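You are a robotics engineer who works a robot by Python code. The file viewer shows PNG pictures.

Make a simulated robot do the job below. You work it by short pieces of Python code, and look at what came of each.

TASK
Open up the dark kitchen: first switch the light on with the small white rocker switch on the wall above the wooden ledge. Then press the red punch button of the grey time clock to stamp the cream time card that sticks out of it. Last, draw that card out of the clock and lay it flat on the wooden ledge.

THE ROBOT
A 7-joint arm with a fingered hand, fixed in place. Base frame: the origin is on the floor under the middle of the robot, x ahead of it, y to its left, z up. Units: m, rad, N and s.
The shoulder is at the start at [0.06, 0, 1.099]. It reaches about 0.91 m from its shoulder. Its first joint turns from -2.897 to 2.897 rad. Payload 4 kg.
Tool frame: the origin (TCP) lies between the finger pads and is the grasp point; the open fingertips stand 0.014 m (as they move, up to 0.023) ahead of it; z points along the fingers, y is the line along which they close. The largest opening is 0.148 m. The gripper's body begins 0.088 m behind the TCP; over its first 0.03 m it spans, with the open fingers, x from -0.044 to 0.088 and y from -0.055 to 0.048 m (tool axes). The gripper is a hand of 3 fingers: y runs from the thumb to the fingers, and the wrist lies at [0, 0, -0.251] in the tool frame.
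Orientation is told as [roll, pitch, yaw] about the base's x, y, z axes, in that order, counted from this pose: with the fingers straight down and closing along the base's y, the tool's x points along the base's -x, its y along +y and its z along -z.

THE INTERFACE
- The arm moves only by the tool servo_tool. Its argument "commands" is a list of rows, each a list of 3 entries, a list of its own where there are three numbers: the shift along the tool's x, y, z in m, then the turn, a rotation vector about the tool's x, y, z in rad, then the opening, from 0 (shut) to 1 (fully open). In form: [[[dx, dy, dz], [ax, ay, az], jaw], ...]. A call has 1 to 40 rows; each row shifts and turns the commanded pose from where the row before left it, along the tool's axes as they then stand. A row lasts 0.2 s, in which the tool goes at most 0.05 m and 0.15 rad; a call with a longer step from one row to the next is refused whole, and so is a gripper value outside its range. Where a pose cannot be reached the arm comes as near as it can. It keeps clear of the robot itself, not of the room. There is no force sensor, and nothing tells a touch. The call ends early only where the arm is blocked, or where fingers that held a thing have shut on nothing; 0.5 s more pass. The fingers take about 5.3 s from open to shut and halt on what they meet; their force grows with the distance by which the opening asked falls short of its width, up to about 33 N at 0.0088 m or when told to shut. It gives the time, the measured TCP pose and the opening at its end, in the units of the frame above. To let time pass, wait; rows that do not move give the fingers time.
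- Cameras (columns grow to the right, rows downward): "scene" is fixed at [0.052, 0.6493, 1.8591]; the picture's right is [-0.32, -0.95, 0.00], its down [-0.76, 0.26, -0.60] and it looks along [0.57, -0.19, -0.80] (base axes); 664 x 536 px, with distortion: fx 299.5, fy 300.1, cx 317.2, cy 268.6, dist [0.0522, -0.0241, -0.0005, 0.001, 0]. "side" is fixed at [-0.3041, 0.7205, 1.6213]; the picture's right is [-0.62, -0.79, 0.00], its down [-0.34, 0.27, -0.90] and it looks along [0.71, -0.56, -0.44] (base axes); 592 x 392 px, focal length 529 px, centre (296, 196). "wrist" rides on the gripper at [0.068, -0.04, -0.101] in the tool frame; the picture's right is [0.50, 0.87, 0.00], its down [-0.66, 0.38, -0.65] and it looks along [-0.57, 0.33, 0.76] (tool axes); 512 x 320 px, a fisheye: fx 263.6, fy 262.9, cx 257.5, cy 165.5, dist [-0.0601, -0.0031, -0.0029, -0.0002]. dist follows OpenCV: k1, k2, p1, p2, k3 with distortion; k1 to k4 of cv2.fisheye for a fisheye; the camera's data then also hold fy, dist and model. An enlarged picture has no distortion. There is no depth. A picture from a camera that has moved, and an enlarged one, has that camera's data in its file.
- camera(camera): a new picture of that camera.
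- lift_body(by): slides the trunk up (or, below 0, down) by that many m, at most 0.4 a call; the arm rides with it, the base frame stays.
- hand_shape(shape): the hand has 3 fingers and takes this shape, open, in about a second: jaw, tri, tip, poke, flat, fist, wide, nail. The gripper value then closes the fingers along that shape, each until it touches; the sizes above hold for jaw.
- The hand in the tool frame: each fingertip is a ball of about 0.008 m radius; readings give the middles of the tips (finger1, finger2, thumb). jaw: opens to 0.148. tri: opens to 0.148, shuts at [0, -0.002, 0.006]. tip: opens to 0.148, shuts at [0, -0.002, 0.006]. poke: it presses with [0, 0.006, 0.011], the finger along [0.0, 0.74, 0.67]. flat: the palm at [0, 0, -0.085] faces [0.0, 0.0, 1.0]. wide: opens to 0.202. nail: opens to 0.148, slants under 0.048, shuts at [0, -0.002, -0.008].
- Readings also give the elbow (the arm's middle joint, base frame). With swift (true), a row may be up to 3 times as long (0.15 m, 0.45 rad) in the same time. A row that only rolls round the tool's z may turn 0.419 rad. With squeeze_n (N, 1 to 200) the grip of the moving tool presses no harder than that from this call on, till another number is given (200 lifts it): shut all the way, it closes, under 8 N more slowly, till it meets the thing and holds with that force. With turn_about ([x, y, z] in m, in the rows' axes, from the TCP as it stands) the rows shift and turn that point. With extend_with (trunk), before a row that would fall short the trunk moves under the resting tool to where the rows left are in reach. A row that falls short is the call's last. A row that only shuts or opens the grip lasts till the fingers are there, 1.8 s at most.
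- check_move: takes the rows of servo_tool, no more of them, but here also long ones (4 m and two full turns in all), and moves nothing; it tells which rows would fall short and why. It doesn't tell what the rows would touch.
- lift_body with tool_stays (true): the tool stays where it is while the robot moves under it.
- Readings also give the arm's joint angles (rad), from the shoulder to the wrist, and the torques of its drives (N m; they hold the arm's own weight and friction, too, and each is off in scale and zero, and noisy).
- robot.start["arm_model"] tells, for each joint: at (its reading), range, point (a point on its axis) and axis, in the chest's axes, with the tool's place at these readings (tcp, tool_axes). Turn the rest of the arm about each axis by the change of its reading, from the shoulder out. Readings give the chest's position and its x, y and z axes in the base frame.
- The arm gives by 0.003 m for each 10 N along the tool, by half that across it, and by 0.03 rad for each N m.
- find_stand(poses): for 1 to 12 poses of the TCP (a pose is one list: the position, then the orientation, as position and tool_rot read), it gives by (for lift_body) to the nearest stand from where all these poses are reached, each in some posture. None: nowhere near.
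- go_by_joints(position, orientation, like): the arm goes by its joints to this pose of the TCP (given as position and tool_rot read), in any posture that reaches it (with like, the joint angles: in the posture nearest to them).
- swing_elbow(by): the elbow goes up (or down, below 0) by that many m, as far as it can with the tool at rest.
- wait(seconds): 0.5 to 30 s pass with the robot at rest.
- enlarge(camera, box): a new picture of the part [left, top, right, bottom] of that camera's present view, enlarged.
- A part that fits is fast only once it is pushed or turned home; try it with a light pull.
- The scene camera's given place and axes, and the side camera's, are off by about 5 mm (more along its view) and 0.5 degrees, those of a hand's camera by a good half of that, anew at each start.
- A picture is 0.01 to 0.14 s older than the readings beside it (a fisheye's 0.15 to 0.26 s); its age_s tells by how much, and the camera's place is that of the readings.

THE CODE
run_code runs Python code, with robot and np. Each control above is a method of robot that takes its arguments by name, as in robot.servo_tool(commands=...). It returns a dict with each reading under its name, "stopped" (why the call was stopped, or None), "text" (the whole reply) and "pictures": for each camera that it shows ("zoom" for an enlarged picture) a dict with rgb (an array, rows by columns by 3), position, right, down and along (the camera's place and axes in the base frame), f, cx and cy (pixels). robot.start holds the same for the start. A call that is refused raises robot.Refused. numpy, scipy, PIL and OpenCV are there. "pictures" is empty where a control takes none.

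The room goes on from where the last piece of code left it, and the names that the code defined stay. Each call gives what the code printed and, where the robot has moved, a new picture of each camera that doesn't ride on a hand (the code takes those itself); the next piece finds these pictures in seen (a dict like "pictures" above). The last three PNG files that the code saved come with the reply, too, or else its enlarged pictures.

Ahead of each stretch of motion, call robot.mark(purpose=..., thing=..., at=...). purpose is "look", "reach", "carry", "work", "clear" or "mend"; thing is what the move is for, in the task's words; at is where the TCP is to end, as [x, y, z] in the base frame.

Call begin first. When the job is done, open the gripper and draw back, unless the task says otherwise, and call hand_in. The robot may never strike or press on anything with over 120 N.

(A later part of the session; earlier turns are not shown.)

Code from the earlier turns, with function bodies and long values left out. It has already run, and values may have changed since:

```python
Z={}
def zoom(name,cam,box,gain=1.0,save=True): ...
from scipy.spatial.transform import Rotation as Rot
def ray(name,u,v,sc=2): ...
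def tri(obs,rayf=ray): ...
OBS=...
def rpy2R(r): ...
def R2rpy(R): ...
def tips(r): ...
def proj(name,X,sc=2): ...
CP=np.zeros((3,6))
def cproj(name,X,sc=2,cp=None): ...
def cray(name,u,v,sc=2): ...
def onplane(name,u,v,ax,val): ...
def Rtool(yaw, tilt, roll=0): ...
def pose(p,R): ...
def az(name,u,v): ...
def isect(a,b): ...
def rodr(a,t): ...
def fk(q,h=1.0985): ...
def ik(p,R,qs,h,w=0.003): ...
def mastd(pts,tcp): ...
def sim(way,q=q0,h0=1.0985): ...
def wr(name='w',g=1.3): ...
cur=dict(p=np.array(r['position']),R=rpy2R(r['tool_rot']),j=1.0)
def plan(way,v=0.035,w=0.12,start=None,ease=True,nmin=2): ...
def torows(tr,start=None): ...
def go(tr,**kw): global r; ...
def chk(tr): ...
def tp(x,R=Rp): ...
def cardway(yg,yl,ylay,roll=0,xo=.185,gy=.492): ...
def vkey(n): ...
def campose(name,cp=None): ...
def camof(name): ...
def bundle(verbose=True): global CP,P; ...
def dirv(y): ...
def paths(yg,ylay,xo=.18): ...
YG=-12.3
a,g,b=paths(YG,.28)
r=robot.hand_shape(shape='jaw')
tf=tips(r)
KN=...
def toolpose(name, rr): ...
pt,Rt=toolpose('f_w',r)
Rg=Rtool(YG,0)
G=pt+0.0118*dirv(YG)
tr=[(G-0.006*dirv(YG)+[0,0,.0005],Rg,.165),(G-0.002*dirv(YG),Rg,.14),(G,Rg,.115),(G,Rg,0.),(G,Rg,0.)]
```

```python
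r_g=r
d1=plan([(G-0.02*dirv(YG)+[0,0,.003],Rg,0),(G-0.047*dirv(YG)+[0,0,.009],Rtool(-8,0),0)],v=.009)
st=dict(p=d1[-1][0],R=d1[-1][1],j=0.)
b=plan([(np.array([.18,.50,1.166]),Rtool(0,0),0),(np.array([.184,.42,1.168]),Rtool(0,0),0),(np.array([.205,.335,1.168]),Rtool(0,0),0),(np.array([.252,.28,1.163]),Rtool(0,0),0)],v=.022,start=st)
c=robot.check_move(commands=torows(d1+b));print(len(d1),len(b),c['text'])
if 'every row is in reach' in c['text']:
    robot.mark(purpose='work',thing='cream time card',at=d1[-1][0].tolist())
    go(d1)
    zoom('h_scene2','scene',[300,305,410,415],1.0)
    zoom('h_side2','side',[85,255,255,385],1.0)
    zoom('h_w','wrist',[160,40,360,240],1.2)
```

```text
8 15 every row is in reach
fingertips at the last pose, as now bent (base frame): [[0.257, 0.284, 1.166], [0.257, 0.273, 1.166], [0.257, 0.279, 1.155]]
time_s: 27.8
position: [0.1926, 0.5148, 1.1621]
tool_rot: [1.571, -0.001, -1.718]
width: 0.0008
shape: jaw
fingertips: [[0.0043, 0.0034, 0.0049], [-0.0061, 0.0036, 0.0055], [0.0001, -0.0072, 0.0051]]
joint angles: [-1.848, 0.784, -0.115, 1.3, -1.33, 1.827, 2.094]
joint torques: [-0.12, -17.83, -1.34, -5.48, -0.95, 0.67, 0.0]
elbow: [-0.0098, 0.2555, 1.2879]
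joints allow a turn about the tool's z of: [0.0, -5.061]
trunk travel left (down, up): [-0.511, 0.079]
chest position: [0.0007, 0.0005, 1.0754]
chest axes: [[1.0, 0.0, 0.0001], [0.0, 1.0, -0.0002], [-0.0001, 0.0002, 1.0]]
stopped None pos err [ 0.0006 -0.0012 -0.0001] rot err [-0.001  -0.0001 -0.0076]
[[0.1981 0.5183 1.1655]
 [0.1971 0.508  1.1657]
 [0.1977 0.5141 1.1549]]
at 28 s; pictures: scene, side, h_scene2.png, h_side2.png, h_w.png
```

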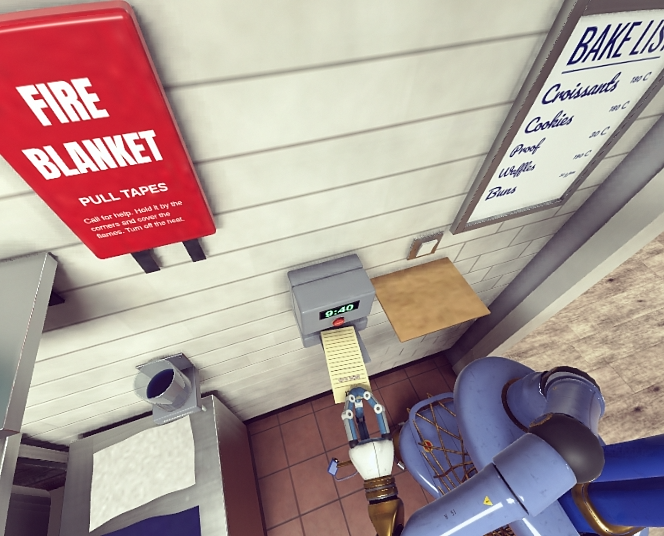

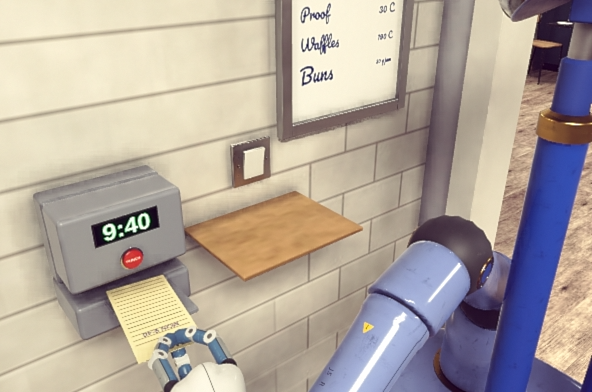

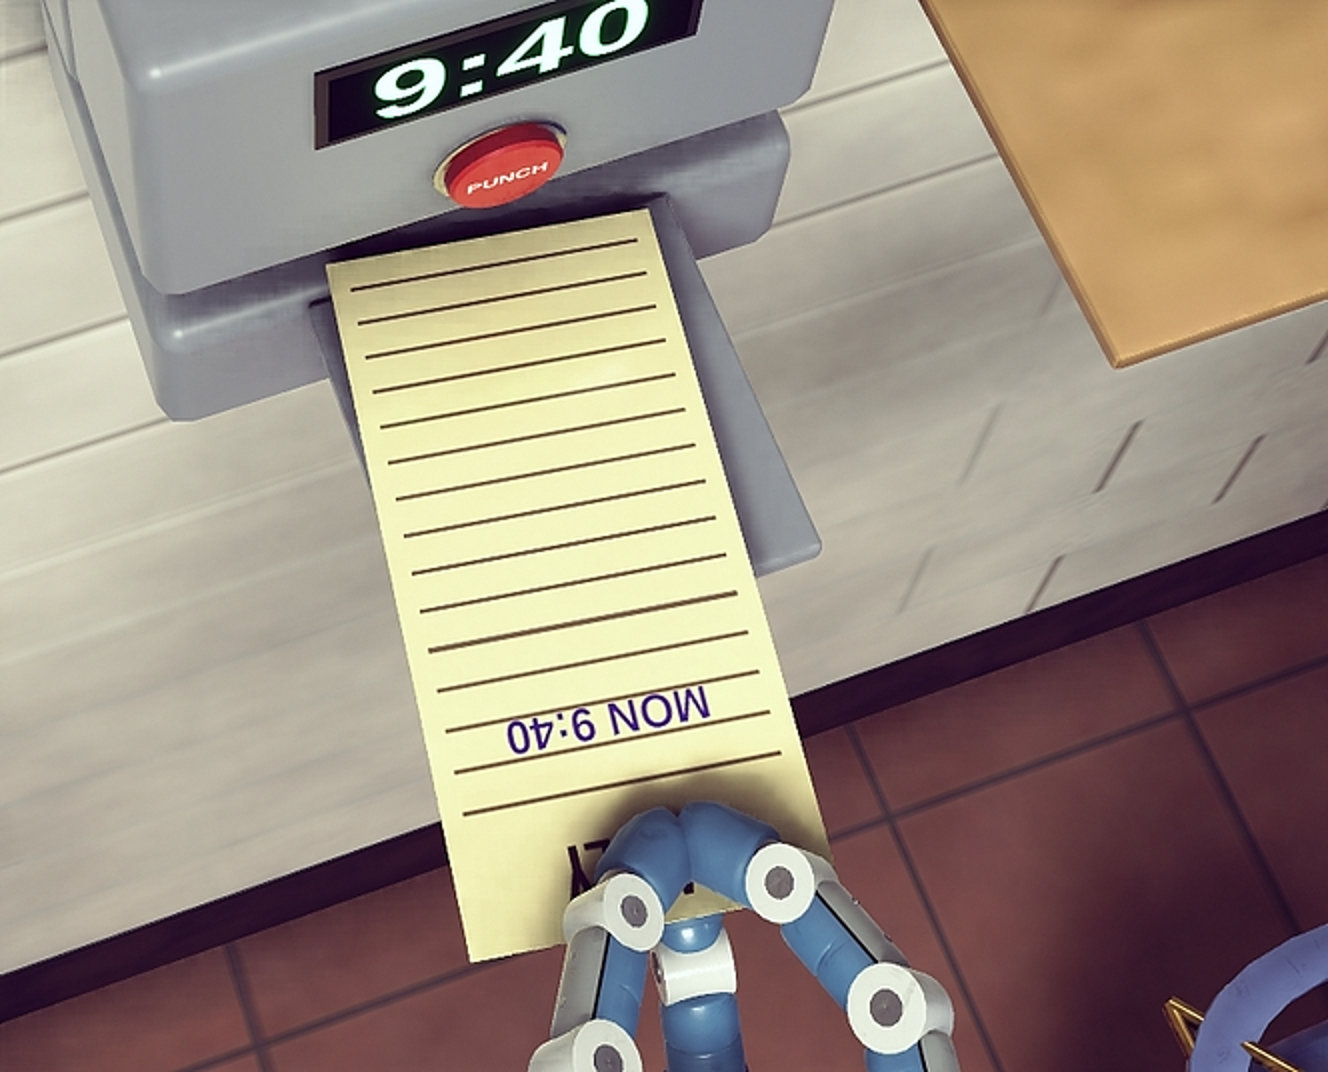

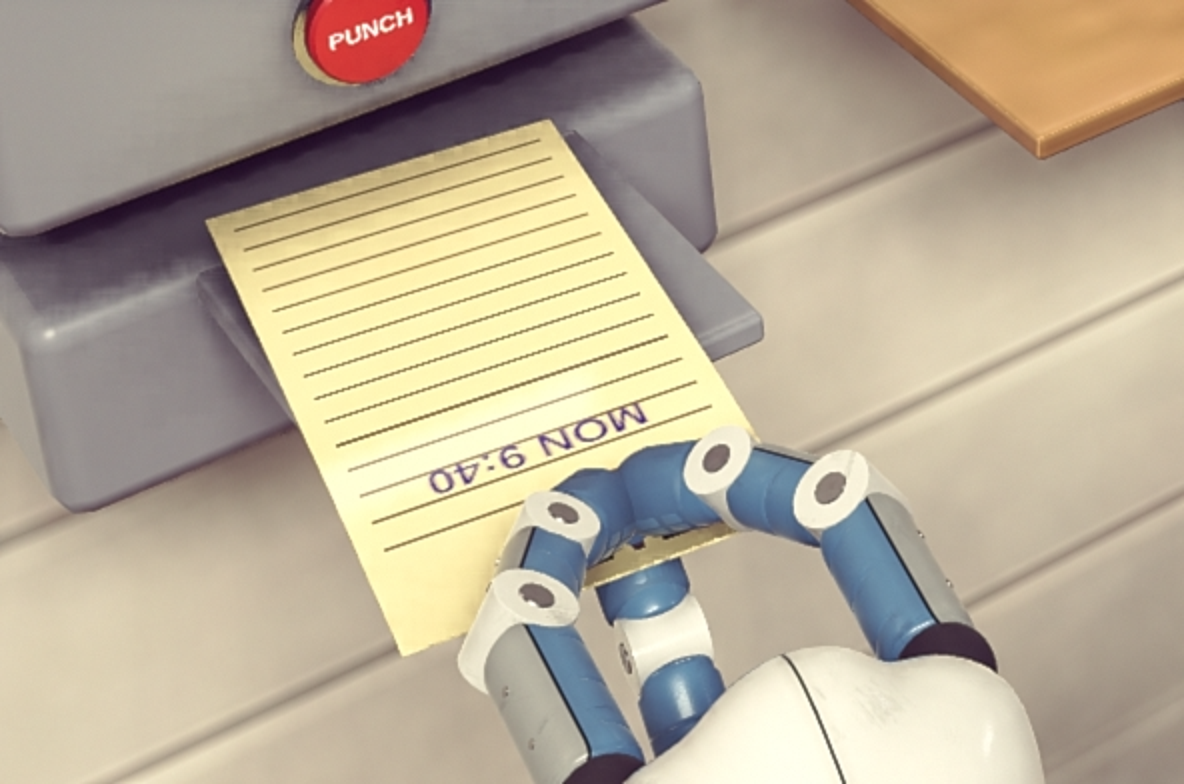

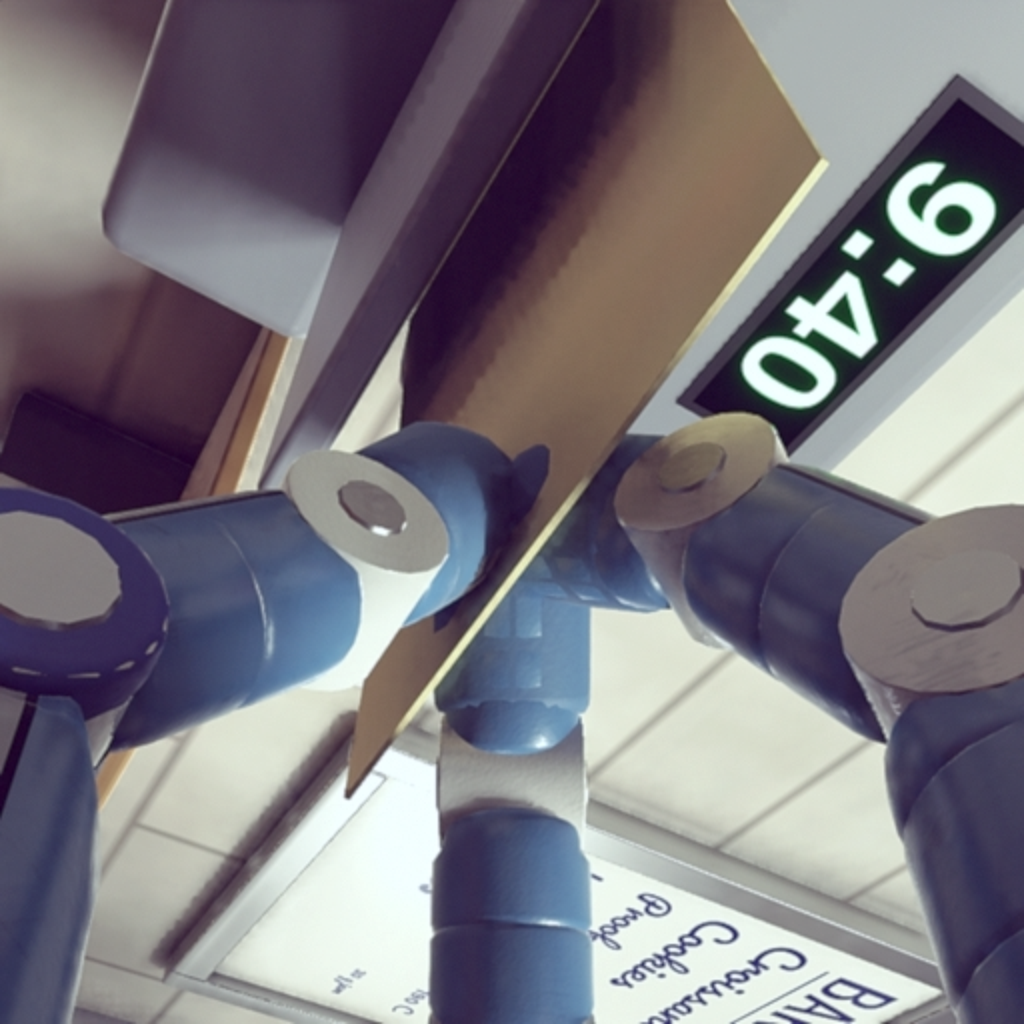

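```python
C={}
for k,a_,b_ in [('FL',(327,265),(205,221)),('FR',(649,209),(549,120)),('NL',(470,962),(401,655)),('l1R',(781,753),(711,406))]:
    X,e=tri([('h_scene2',*a_),('h_side2',*b_)],cray);C[k]=X;print(k,X,e,rpy2R(r['tool_rot']).T@(X-r['position']))
Rl=Rtool(0,0)
b=plan([(np.array([.182,.495,1.166]),Rtool(-2,0),0),(np.array([.184,.42,1.168]),Rl,0),(np.array([.192,.345,1.168]),Rl,0),(np.array([.222,.295,1.166]),Rl,0),(np.array([.252,.275,1.159]),Rl,0)],v=.022)
c=robot.check_move(commands=torows(b));print(len(b),c['text'])
Ct={k:rpy2R(r['tool_rot']).T@(X-r['position']) for k,X in C.items()}
for p_,R_,_ in b: print(p_,p_+R_@Ct['FL'],p_+R_@Ct['FR'])
print('clock right',onplane('e_w',130,838,0,0.357),onplane('cd_side2',861,110,0,0.357))
```

```text
FL [0.3597 0.5442 1.1592] [0.3, 0.3] [ 0.0536 -0.0029  0.161 ]
FR [0.3479 0.4599 1.1588] [0.2, 0.2] [-0.0316 -0.0033  0.1617]
NL [0.1911 0.568  1.16  ] [0.0, 0.0] [ 0.0524 -0.0021 -0.0093]
l1R [0.2083 0.4873 1.171 ] [0.7, 0.7] [-0.0249  0.0089  0.0196]
15 every row is in reach
fingertips at the last pose, as now bent (base frame): [[0.256, 0.279, 1.163], [0.256, 0.268, 1.163], [0.256, 0.274, 1.152]]
[0.1881 0.51   1.1636] [0.354  0.5459 1.1607] [0.3454 0.4611 1.1602]
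[0.1822 0.4977 1.1658] [0.3456 0.5436 1.1629] [0.3423 0.4584 1.1624]
[0.1821 0.4779 1.1668] [0.3445 0.5272 1.1639] [0.343  0.442  1.1635]
[0.1826 0.4571 1.1675] [0.3445 0.508  1.1646] [0.3438 0.4228 1.1642]
[0.1834 0.436  1.1679] [0.3448 0.4884 1.165 ] [0.3448 0.4032 1.1646]
[0.1842 0.4151 1.168 ] [0.3452 0.4688 1.1651] [0.3459 0.3836 1.1647]
[0.1856 0.3941 1.168 ] [0.3466 0.4478 1.1651] [0.3473 0.3626 1.1647]
[0.1876 0.3731 1.168 ] [0.3487 0.4268 1.1651] [0.3494 0.3416 1.1647]
[0.1906 0.3529 1.168 ] [0.3516 0.4065 1.1651] [0.3523 0.3213 1.1647]
[0.1955 0.3336 1.1679] [0.3565 0.3873 1.165 ] [0.3572 0.3021 1.1646]
[0.2058 0.3147 1.1673] [0.3668 0.3684 1.1644] [0.3676 0.2832 1.164 ]
[0.219  0.2982 1.1663] [0.38   0.3518 1.1634] [0.3807 0.2666 1.1629]
[0.2337 0.2852 1.1638] [0.3948 0.3389 1.1609] [0.3955 0.2537 1.1605]
[0.2456 0.2781 1.1607] [0.4067 0.3317 1.1578] [0.4074 0.2465 1.1574]
[0.252 0.275 1.159] [0.413  0.3286 1.1561] [0.4137 0.2434 1.1557]
clock right [0.357  0.4121 1.1513] [0.357  0.4136 1.1779]
at 28 s; pictures: scene, side
```

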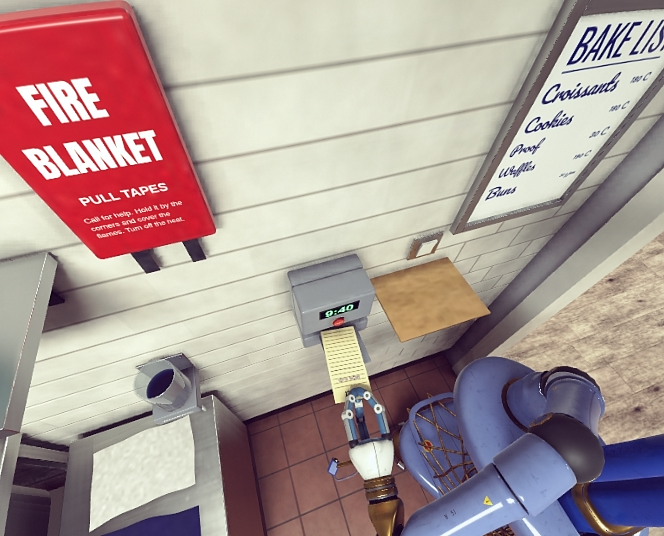

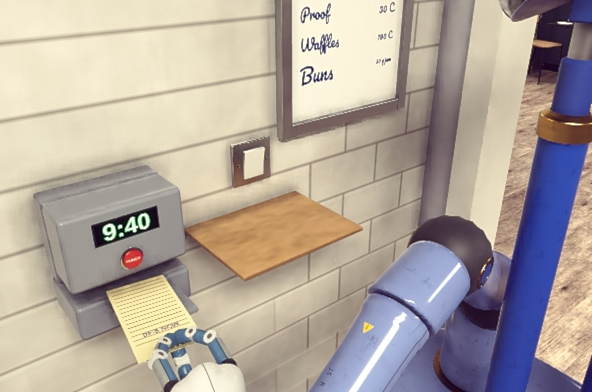

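```python
YL=.262
b=plan([(np.array([.182,.495,1.166]),Rtool(-2,0),0),(np.array([.184,.42,1.168]),Rl,0),(np.array([.192,.345,1.168]),Rl,0),(np.array([.222,.288,1.166]),Rl,0),(np.array([.252,YL,1.158]),Rl,0)],v=.022)
later=[(np.array(p_),Rl,0.) for p_ in ([.258,YL,1.152],[.228,YL+.01,1.152],[.228,YL+.01,1.138],[.261,YL+.01,1.138],[.22,YL+.03,1.14])]
c=robot.check_move(commands=torows(b+later));print(len(b),c['text'])
c2=robot.check_move(commands=torows(b))
if 'every row is in reach' in c['text'] and 'every row is in reach' in c2['text']:
    robot.mark(purpose='carry',thing='cream time card',at=[.258,YL,1.152])
    go(b)
    zoom('i_scene','scene',[365,245,495,365],1.0)
    zoom('i_side','side',[180,180,370,310],1.0)
    zoom('i_w','wrist',[130,20,390,280],1.2)
```

```text
15 every row is in reach
fingertips at the last pose, as now bent (base frame): [[0.225, 0.296, 1.144], [0.225, 0.285, 1.144], [0.225, 0.291, 1.133]]
time_s: 31.2
position: [0.2519, 0.261, 1.1572]
tool_rot: [1.573, 0.0, -1.576]
width: 0.0008
shape: jaw
fingertips: [[0.0043, 0.0034, 0.0049], [-0.0061, 0.0036, 0.0055], [0.0001, -0.0072, 0.0051]]
joint angles: [-1.667, 0.08, 0.127, 2.489, -1.384, 1.703, 2.581]
joint torques: [0.32, -6.78, 0.01, -4.06, -0.5, 0.99, 0.0]
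elbow: [0.0487, 0.0622, 1.4082]
joints allow a turn about the tool's z of: [0.349, -5.585]
trunk travel left (down, up): [-0.511, 0.079]
chest position: [-0.0008, -0.0001, 1.0767]
chest axes: [[1.0, 0.0, 0.0001], [0.0, 1.0, -0.0002], [-0.0001, 0.0002, 1.0]]
stopped None pos err [-0.0001 -0.001  -0.0008] rot err [-0.     -0.0022 -0.0052]
[[0.2568 0.2653 1.1606]
 [0.2574 0.2549 1.1608]
 [0.257  0.2611 1.15  ]]
at 31 s; pictures: scene, side, i_scene.png, i_side.png, i_w.png
```

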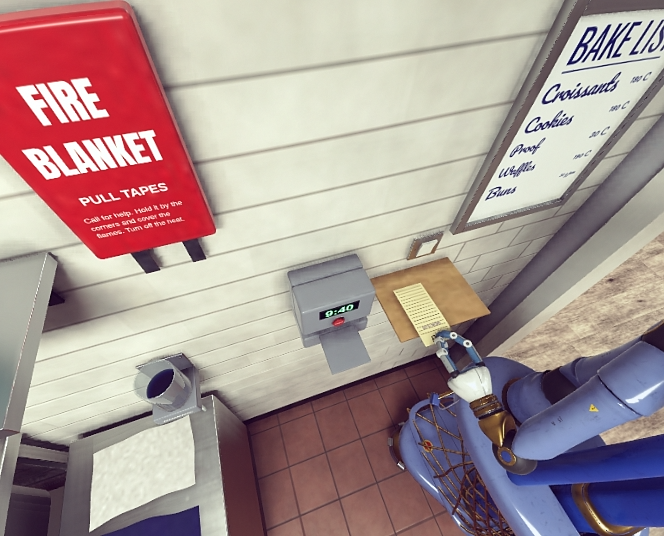

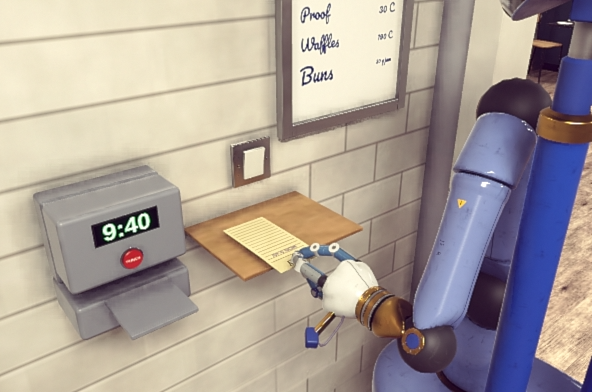

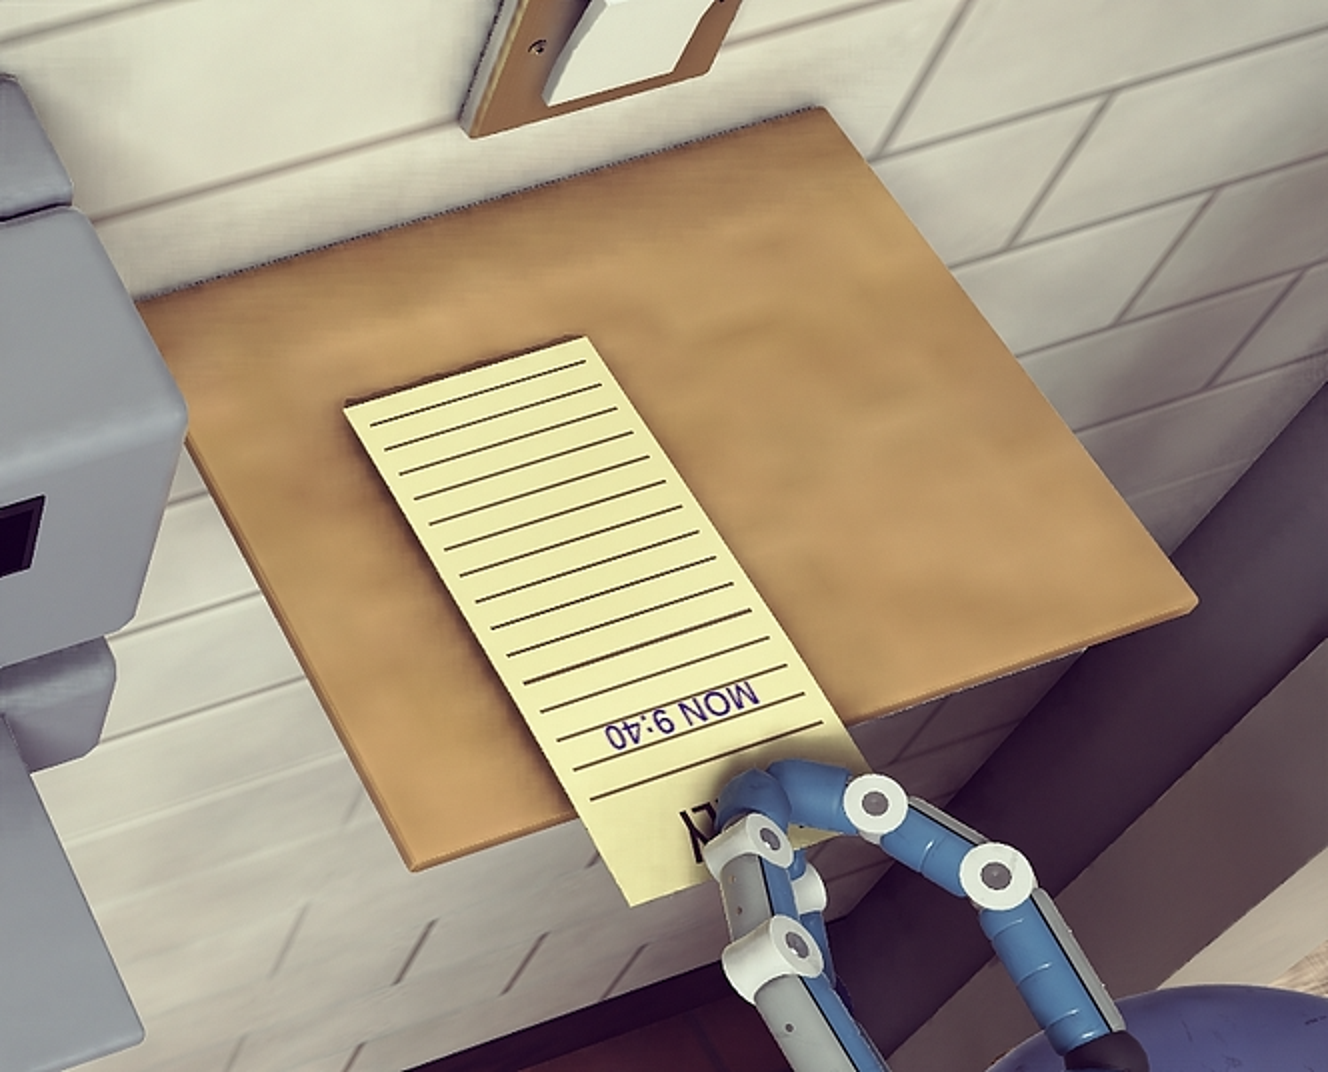

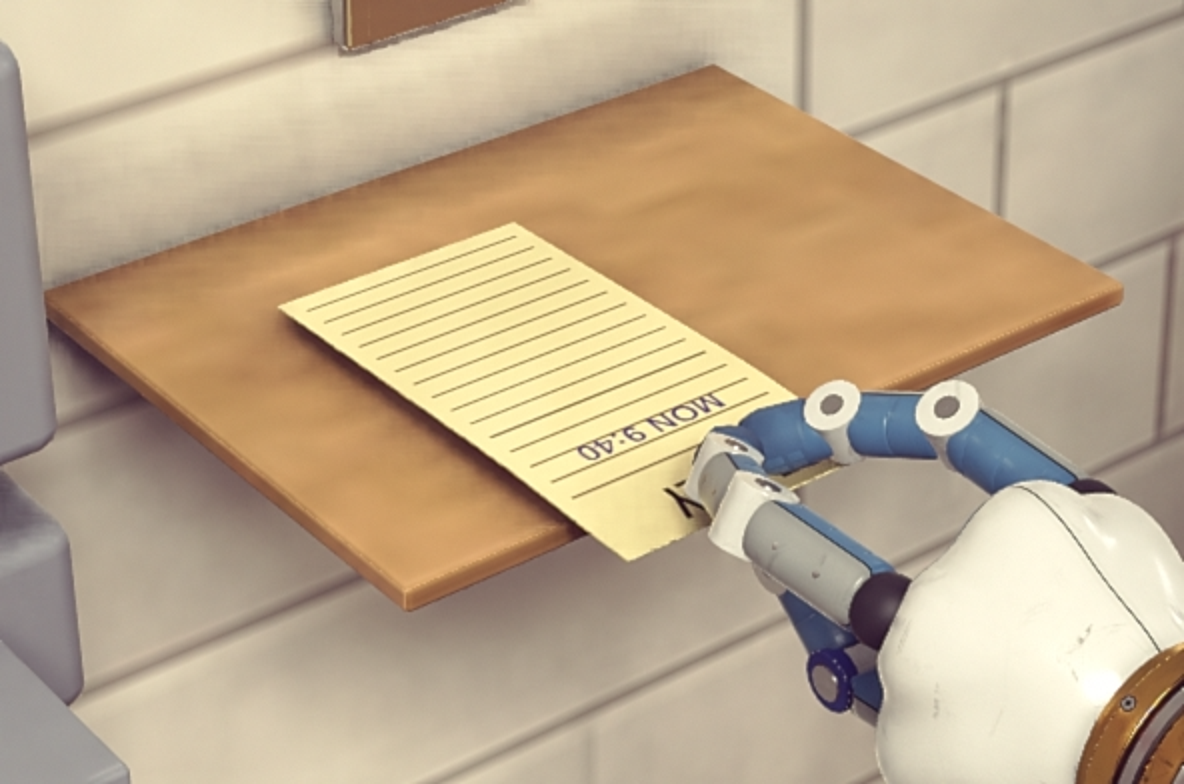

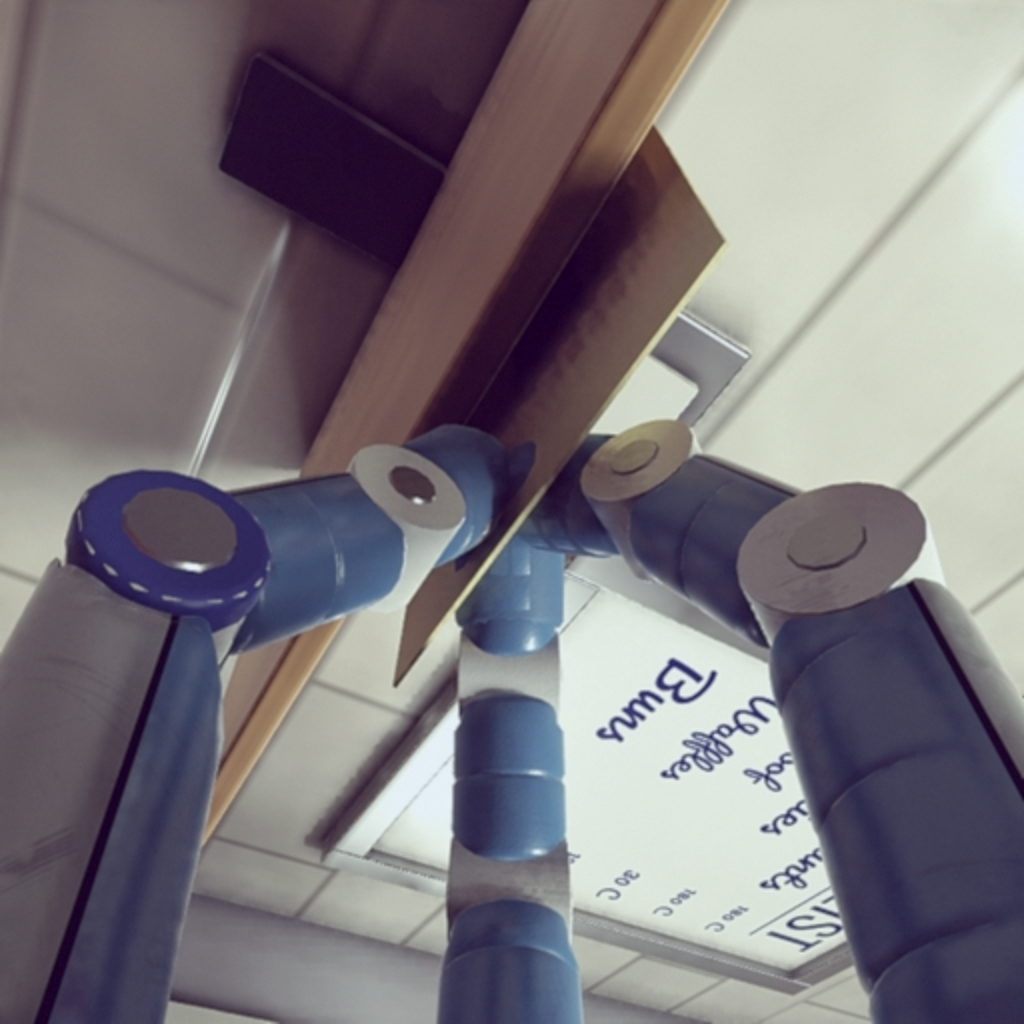

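```python
for k,o in {'FL':[('i_scene',343,409),('i_side',279,306)],'FR':[('i_scene',586,337),('i_side',514,222)],'NL':[('i_scene',632,907),('i_side',628,561),('i_w',727,241)]}.items(): print(k,*tri(o,cray))
print('ledge top edge',[onplane('i_w',u,v,2,1.149) for u,v in [(729,0),(655,122),(320,662),(206,842)]])
print('ledge front', onplane('i_scene',500,843,2,1.143),onplane('i_side',500,570,2,1.142))
```

```text
FL [0.4137 0.3126 1.155 ] [0.2, 0.2]
FR [0.4133 0.2279 1.1552] [0.1, 0.1]
NL [0.2434 0.3125 1.1549] [0.5, 0.6, 1.0]
ledge top edge [array([0.2796, 0.3316, 1.149 ]), array([0.2787, 0.3158, 1.149 ]), array([0.2775, 0.1909, 1.149 ]), array([0.2791, 0.0997, 1.149 ])]
ledge front [0.275  0.3318 1.143 ] [0.2767 0.3294 1.142 ]
at 31 s; pictures: none, as the robot has not moved
```

```python
L=np.array([.258,YL,1.1536])
robot.mark(purpose='carry',thing='cream time card',at=L.tolist())
go([(np.array([.2555,YL,1.1562]),Rl,0.),(np.array([.2575,YL,1.1545]),Rl,0.),(L,Rl,0.),(L,Rl,0.17)])
zoom('j_scene','scene',[365,245,495,365],1.0)
zoom('j_w','wrist',[130,20,390,280],1.2)
```

```text
time_s: 33.0
position: [0.2583, 0.2615, 1.153]
tool_rot: [1.573, -0.003, -1.578]
width: 0.0245
shape: jaw
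fingertips: [[0.0169, 0.01, 0.0062], [-0.0175, 0.01, 0.0059], [-0.0002, -0.0205, 0.0063]]
joint angles: [-1.655, 0.089, 0.12, 2.498, -1.398, 1.691, 2.595]
joint torques: [0.04, -7.11, 0.08, -3.67, -0.57, 1.03, -0.03]
elbow: [0.0505, 0.0626, 1.4107]
joints allow a turn about the tool's z of: [0.349, -5.585]
trunk travel left (down, up): [-0.511, 0.079]
chest position: [-0.0008, -0.0002, 1.0767]
chest axes: [[1.0, 0.0, 0.0001], [0.0, 1.0, -0.0001], [-0.0001, 0.0001, 1.0]]
stopped None pos err [ 0.0003 -0.0005 -0.0006] rot err [-0.003  -0.0022 -0.0072]
[[0.2646 0.2784 1.163 ]
 [0.2641 0.244  1.1631]
 [0.2646 0.2612 1.1325]]
at 33 s; pictures: scene, side, j_scene.png, j_w.png
```

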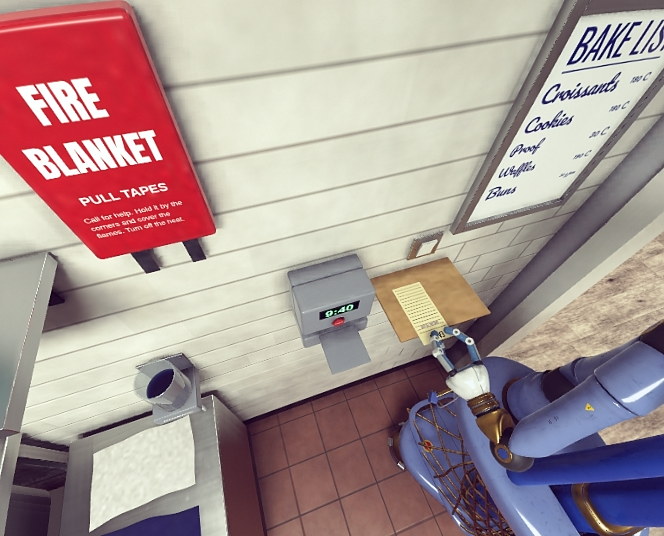

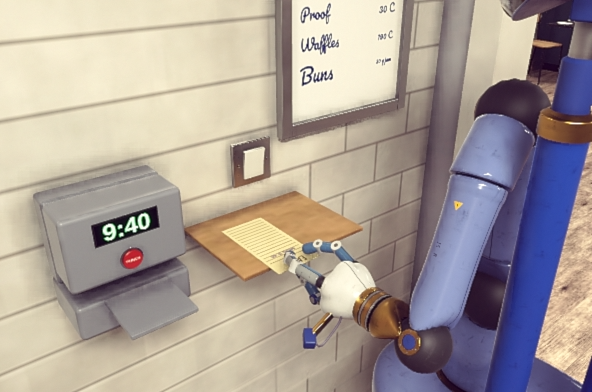

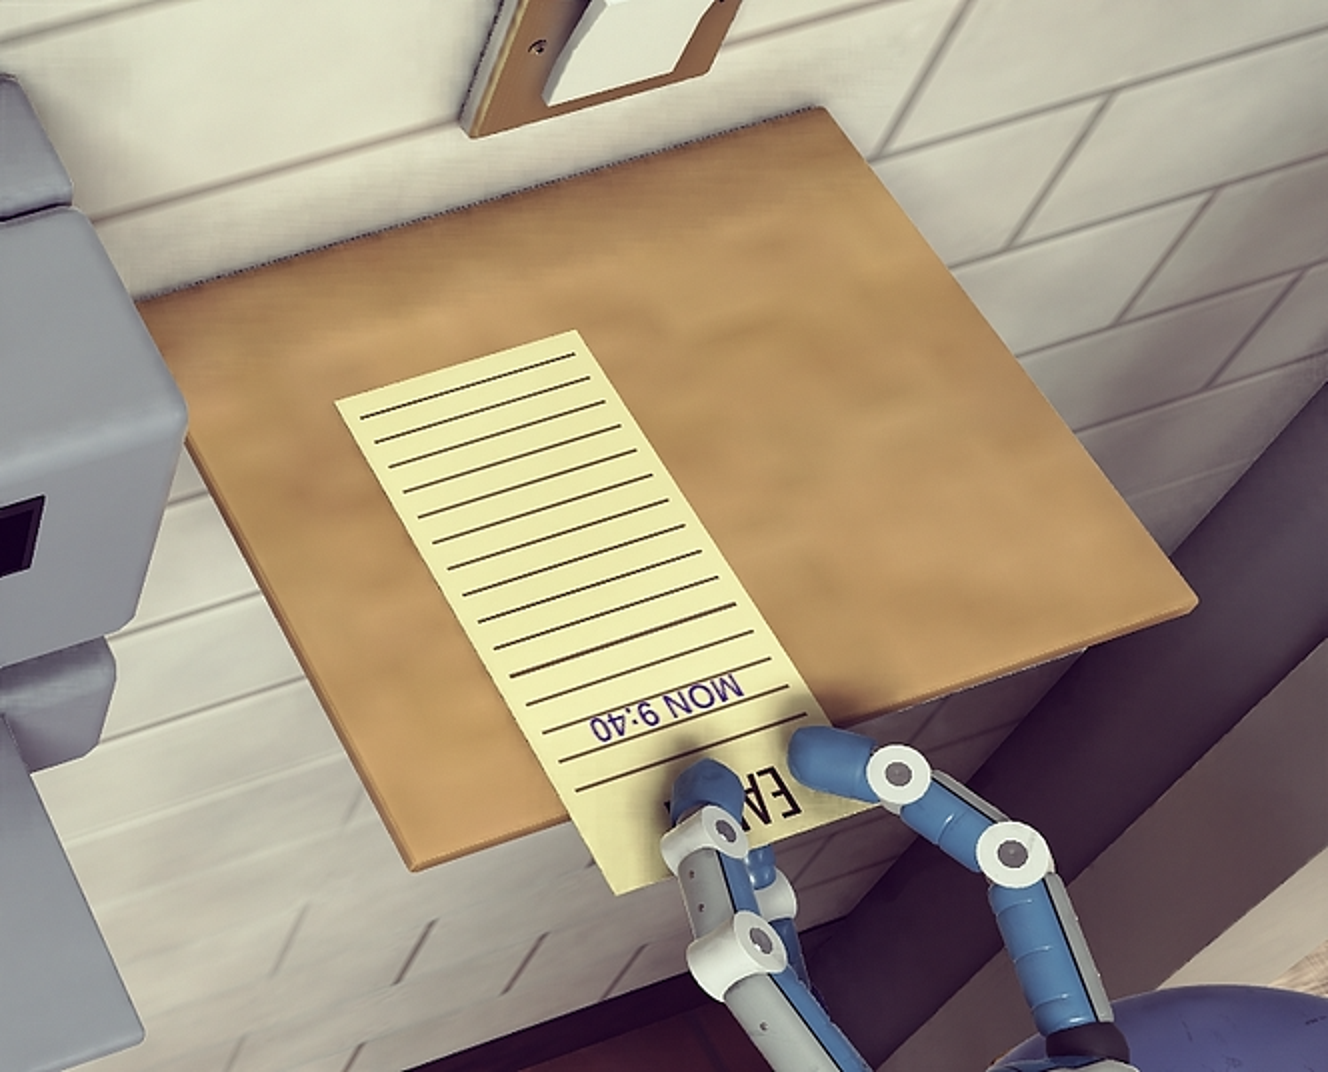

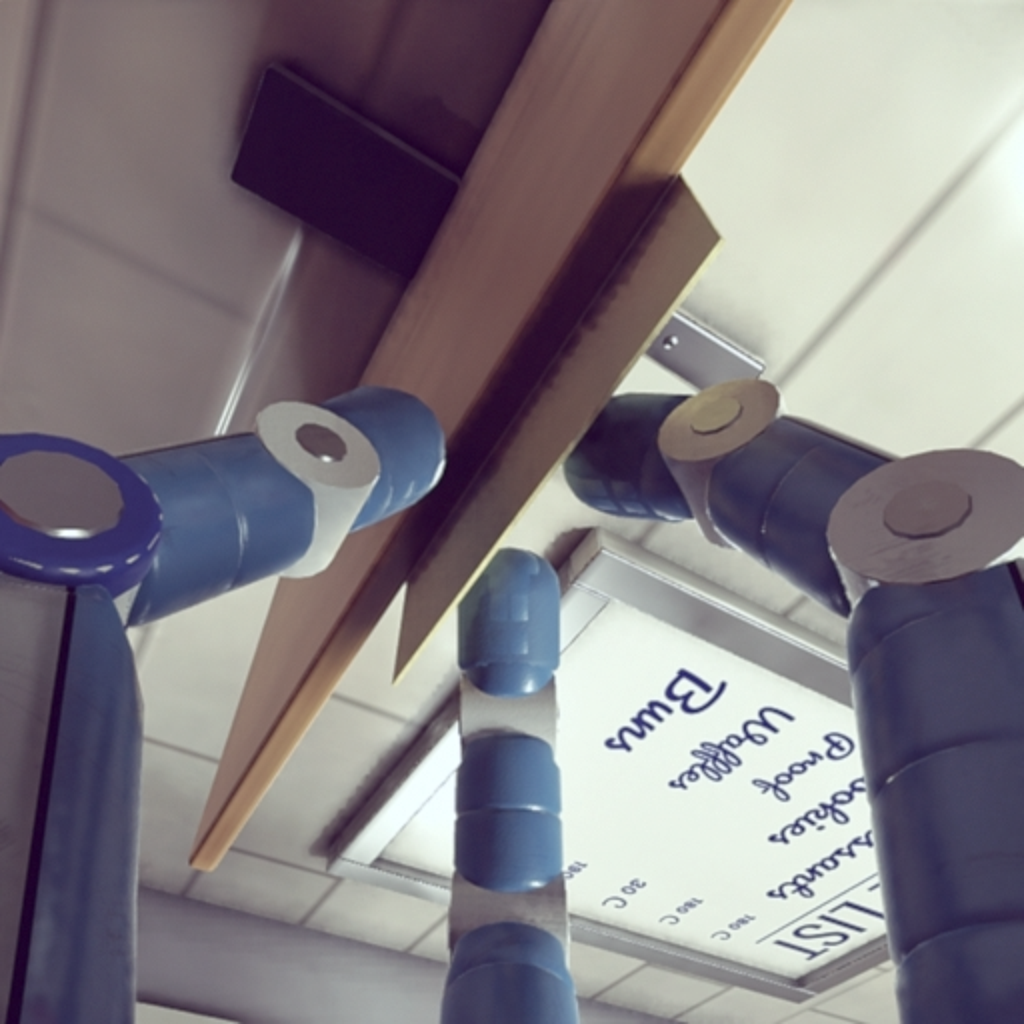

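```python
print(onplane('j_scene',616,895,2,1.1505),onplane('j_scene',334,402,2,1.1505),onplane('j_scene',576,330,2,1.1505))
J=.17
tr=[(np.array(p_),Rl,J) for p_ in ([.252,.263,1.154],[.242,.266,1.154],[.233,.269,1.152],[.229,.271,1.147],[.229,.271,1.1425],[.232,.271,1.1412],[.237,.271,1.1412],[.243,.271,1.1412],[.249,.271,1.1412],[.254,.271,1.1412],[.258,.271,1.1412],[.260,.271,1.1412])]
c=robot.check_move(commands=torows(tr));print(c['text'])
if 'every row is in reach' in c['text']:
    robot.mark(purpose='work',thing='cream time card',at=tr[-1][0].tolist())
    go(tr)
    zoom('k_scene','scene',[365,245,495,365],1.0)
    zoom('k_w','wrist',[130,20,390,280],1.2)
```

```text
[0.2488 0.3124 1.1505] [0.4193 0.3121 1.1505] [0.4191 0.2268 1.1505]
every row is in reach
fingertips at the last pose, as now bent (base frame): [[0.266, 0.287, 1.151], [0.266, 0.253, 1.151], [0.266, 0.27, 1.12]]
time_s: 35.7
position: [0.2585, 0.271, 1.1412]
tool_rot: [1.573, -0.003, -1.578]
width: 0.0246
shape: jaw
fingertips: [[0.0175, 0.01, 0.0058], [-0.0175, 0.01, 0.0059], [0.0001, -0.0202, 0.0057]]
joint angles: [-1.637, 0.148, 0.126, 2.482, -1.408, 1.684, 2.637]
joint torques: [0.64, -8.3, -0.22, -3.24, -0.59, 0.96, -0.02]
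elbow: [0.0479, 0.0861, 1.402]
joints allow a turn about the tool's z of: [0.349, -5.585]
trunk travel left (down, up): [-0.511, 0.079]
chest position: [-0.0008, -0.0001, 1.0767]
chest axes: [[1.0, 0.0, 0.0001], [0.0, 1.0, -0.0002], [-0.0001, 0.0002, 1.0]]
stopped None pos err [-0.0015  0.      0.    ] rot err [-0.003  -0.0022 -0.0072]
[[0.2644 0.2885 1.1512]
 [0.2643 0.2535 1.1513]
 [0.2642 0.271  1.121 ]]
at 36 s; pictures: scene, side, k_scene.png, k_w.png
```

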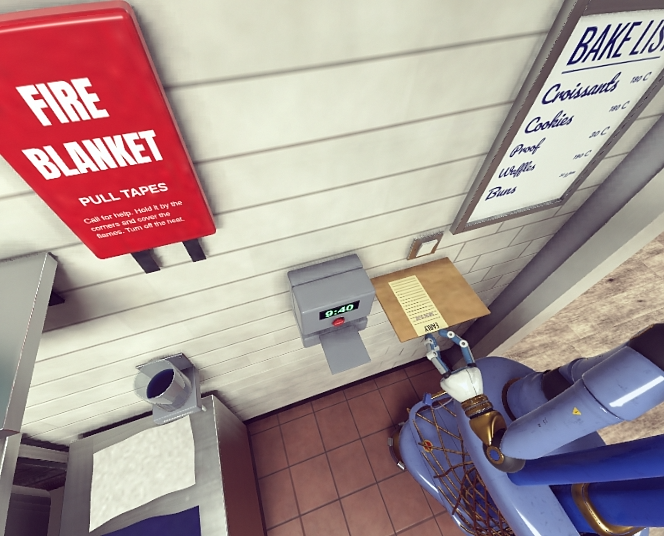

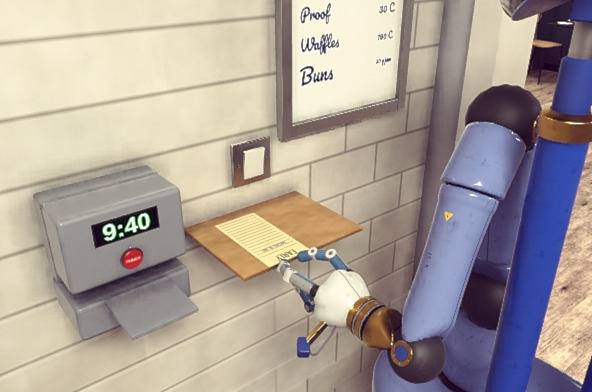

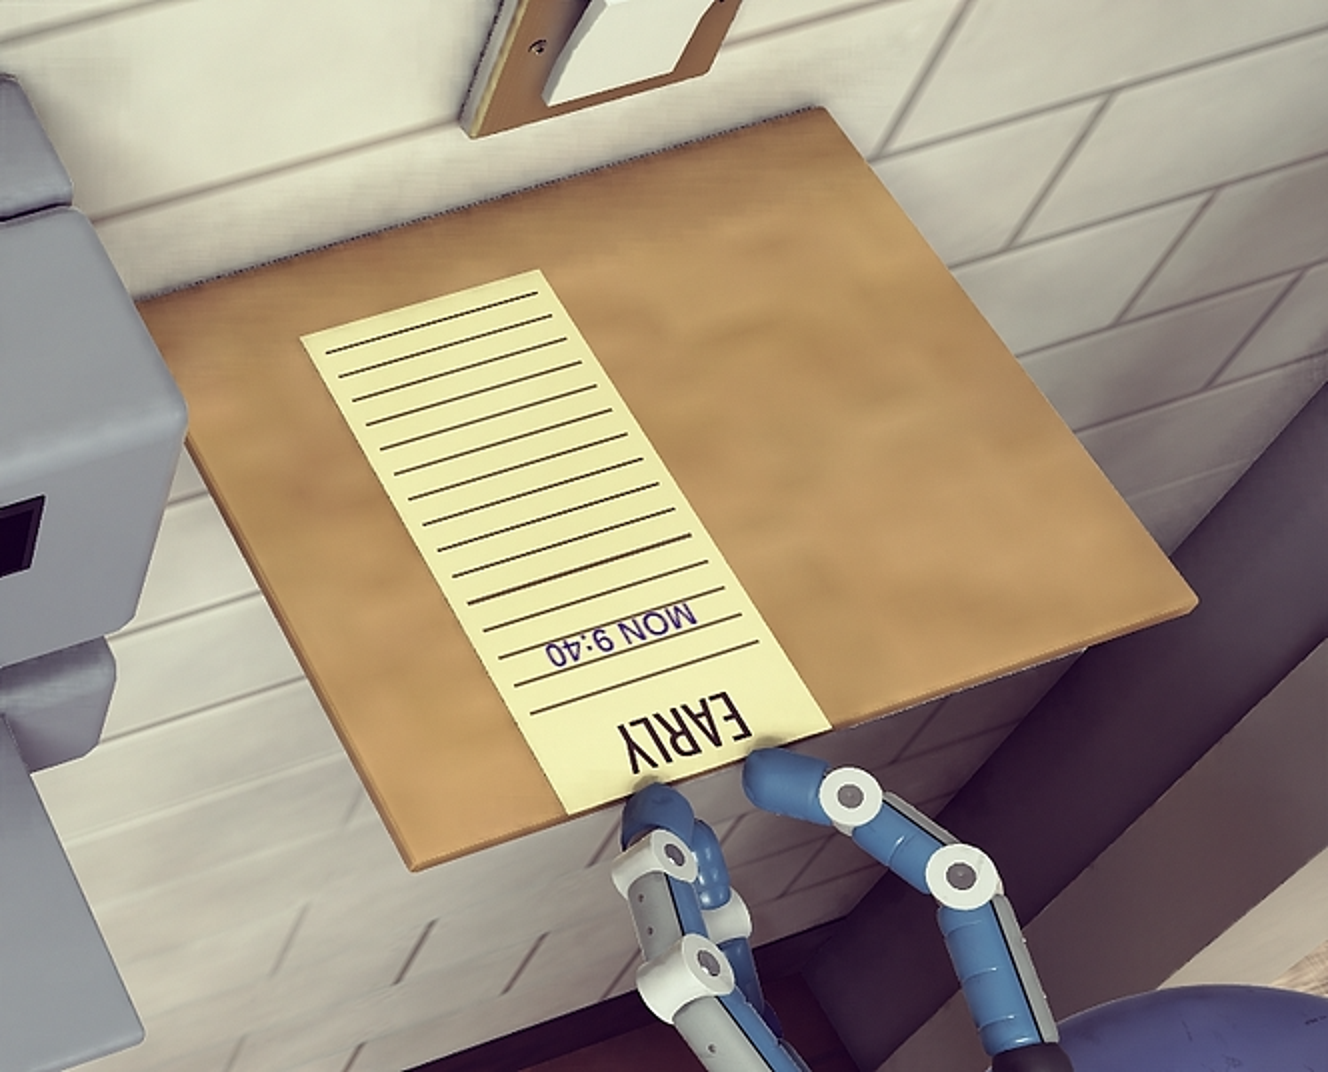

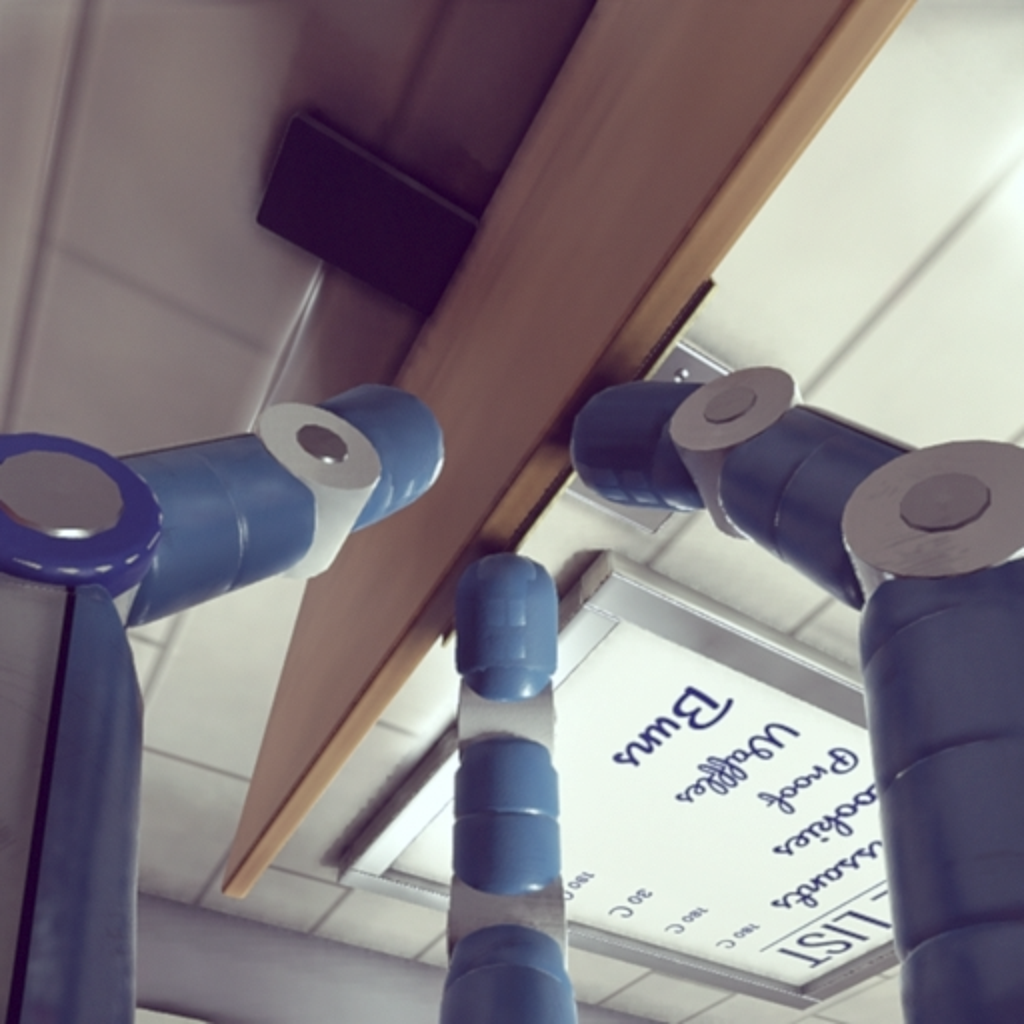

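```python
tr=plan([(np.array([.235,.28,1.143]),Rl,.3),(np.array([.195,.335,1.18]),Rtool(0,4),.7),(np.array([.175,.37,1.22]),Rtool(0,10),1.)],v=.02)
c=robot.check_move(commands=torows(tr));print(len(tr),c['text'])
if 'every row is in reach' in c['text']:
    robot.mark(purpose='clear',thing='cream time card',at=tr[-1][0].tolist())
    go(tr)
    zoom('m_scene','scene',[340,220,500,360],1.0)
    zoom('m_side','side',[100,125,375,305],1.0)
```

```text
21 every row is in reach
fingertips at the last pose, as now bent (base frame): [[0.183, 0.387, 1.228], [0.183, 0.352, 1.228], [0.178, 0.369, 1.199]]
time_s: 40.4
position: [0.1736, 0.3693, 1.2197]
tool_rot: [1.398, 0.002, -1.568]
width: 0.1453
shape: jaw
fingertips: [[0.0709, 0.0408, 0.0062], [-0.0705, 0.0409, 0.0058], [0.0003, -0.0817, 0.0063]]
joint angles: [-1.703, 0.187, 0.236, 1.941, -1.262, 1.801, 2.199]
joint torques: [0.13, -10.44, 0.24, -5.07, -0.9, 0.68, 0.01]
elbow: [0.0385, 0.0967, 1.3987]
joints allow a turn about the tool's z of: [0.698, -5.236]
trunk travel left (down, up): [-0.511, 0.079]
chest position: [-0.0008, -0.0002, 1.0767]
chest axes: [[1.0, 0.0, 0.0001], [0.0, 1.0, -0.0001], [-0.0001, 0.0001, 1.0]]
stopped None pos err [-0.0014 -0.0007 -0.0003] rot err [ 0.002  -0.0017  0.0028]
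[[0.1865 0.4402 1.259 ]
 [0.1865 0.2988 1.2589]
 [0.1658 0.3697 1.1381]]
at 40 s; pictures: scene, side, m_scene.png, m_side.png
```

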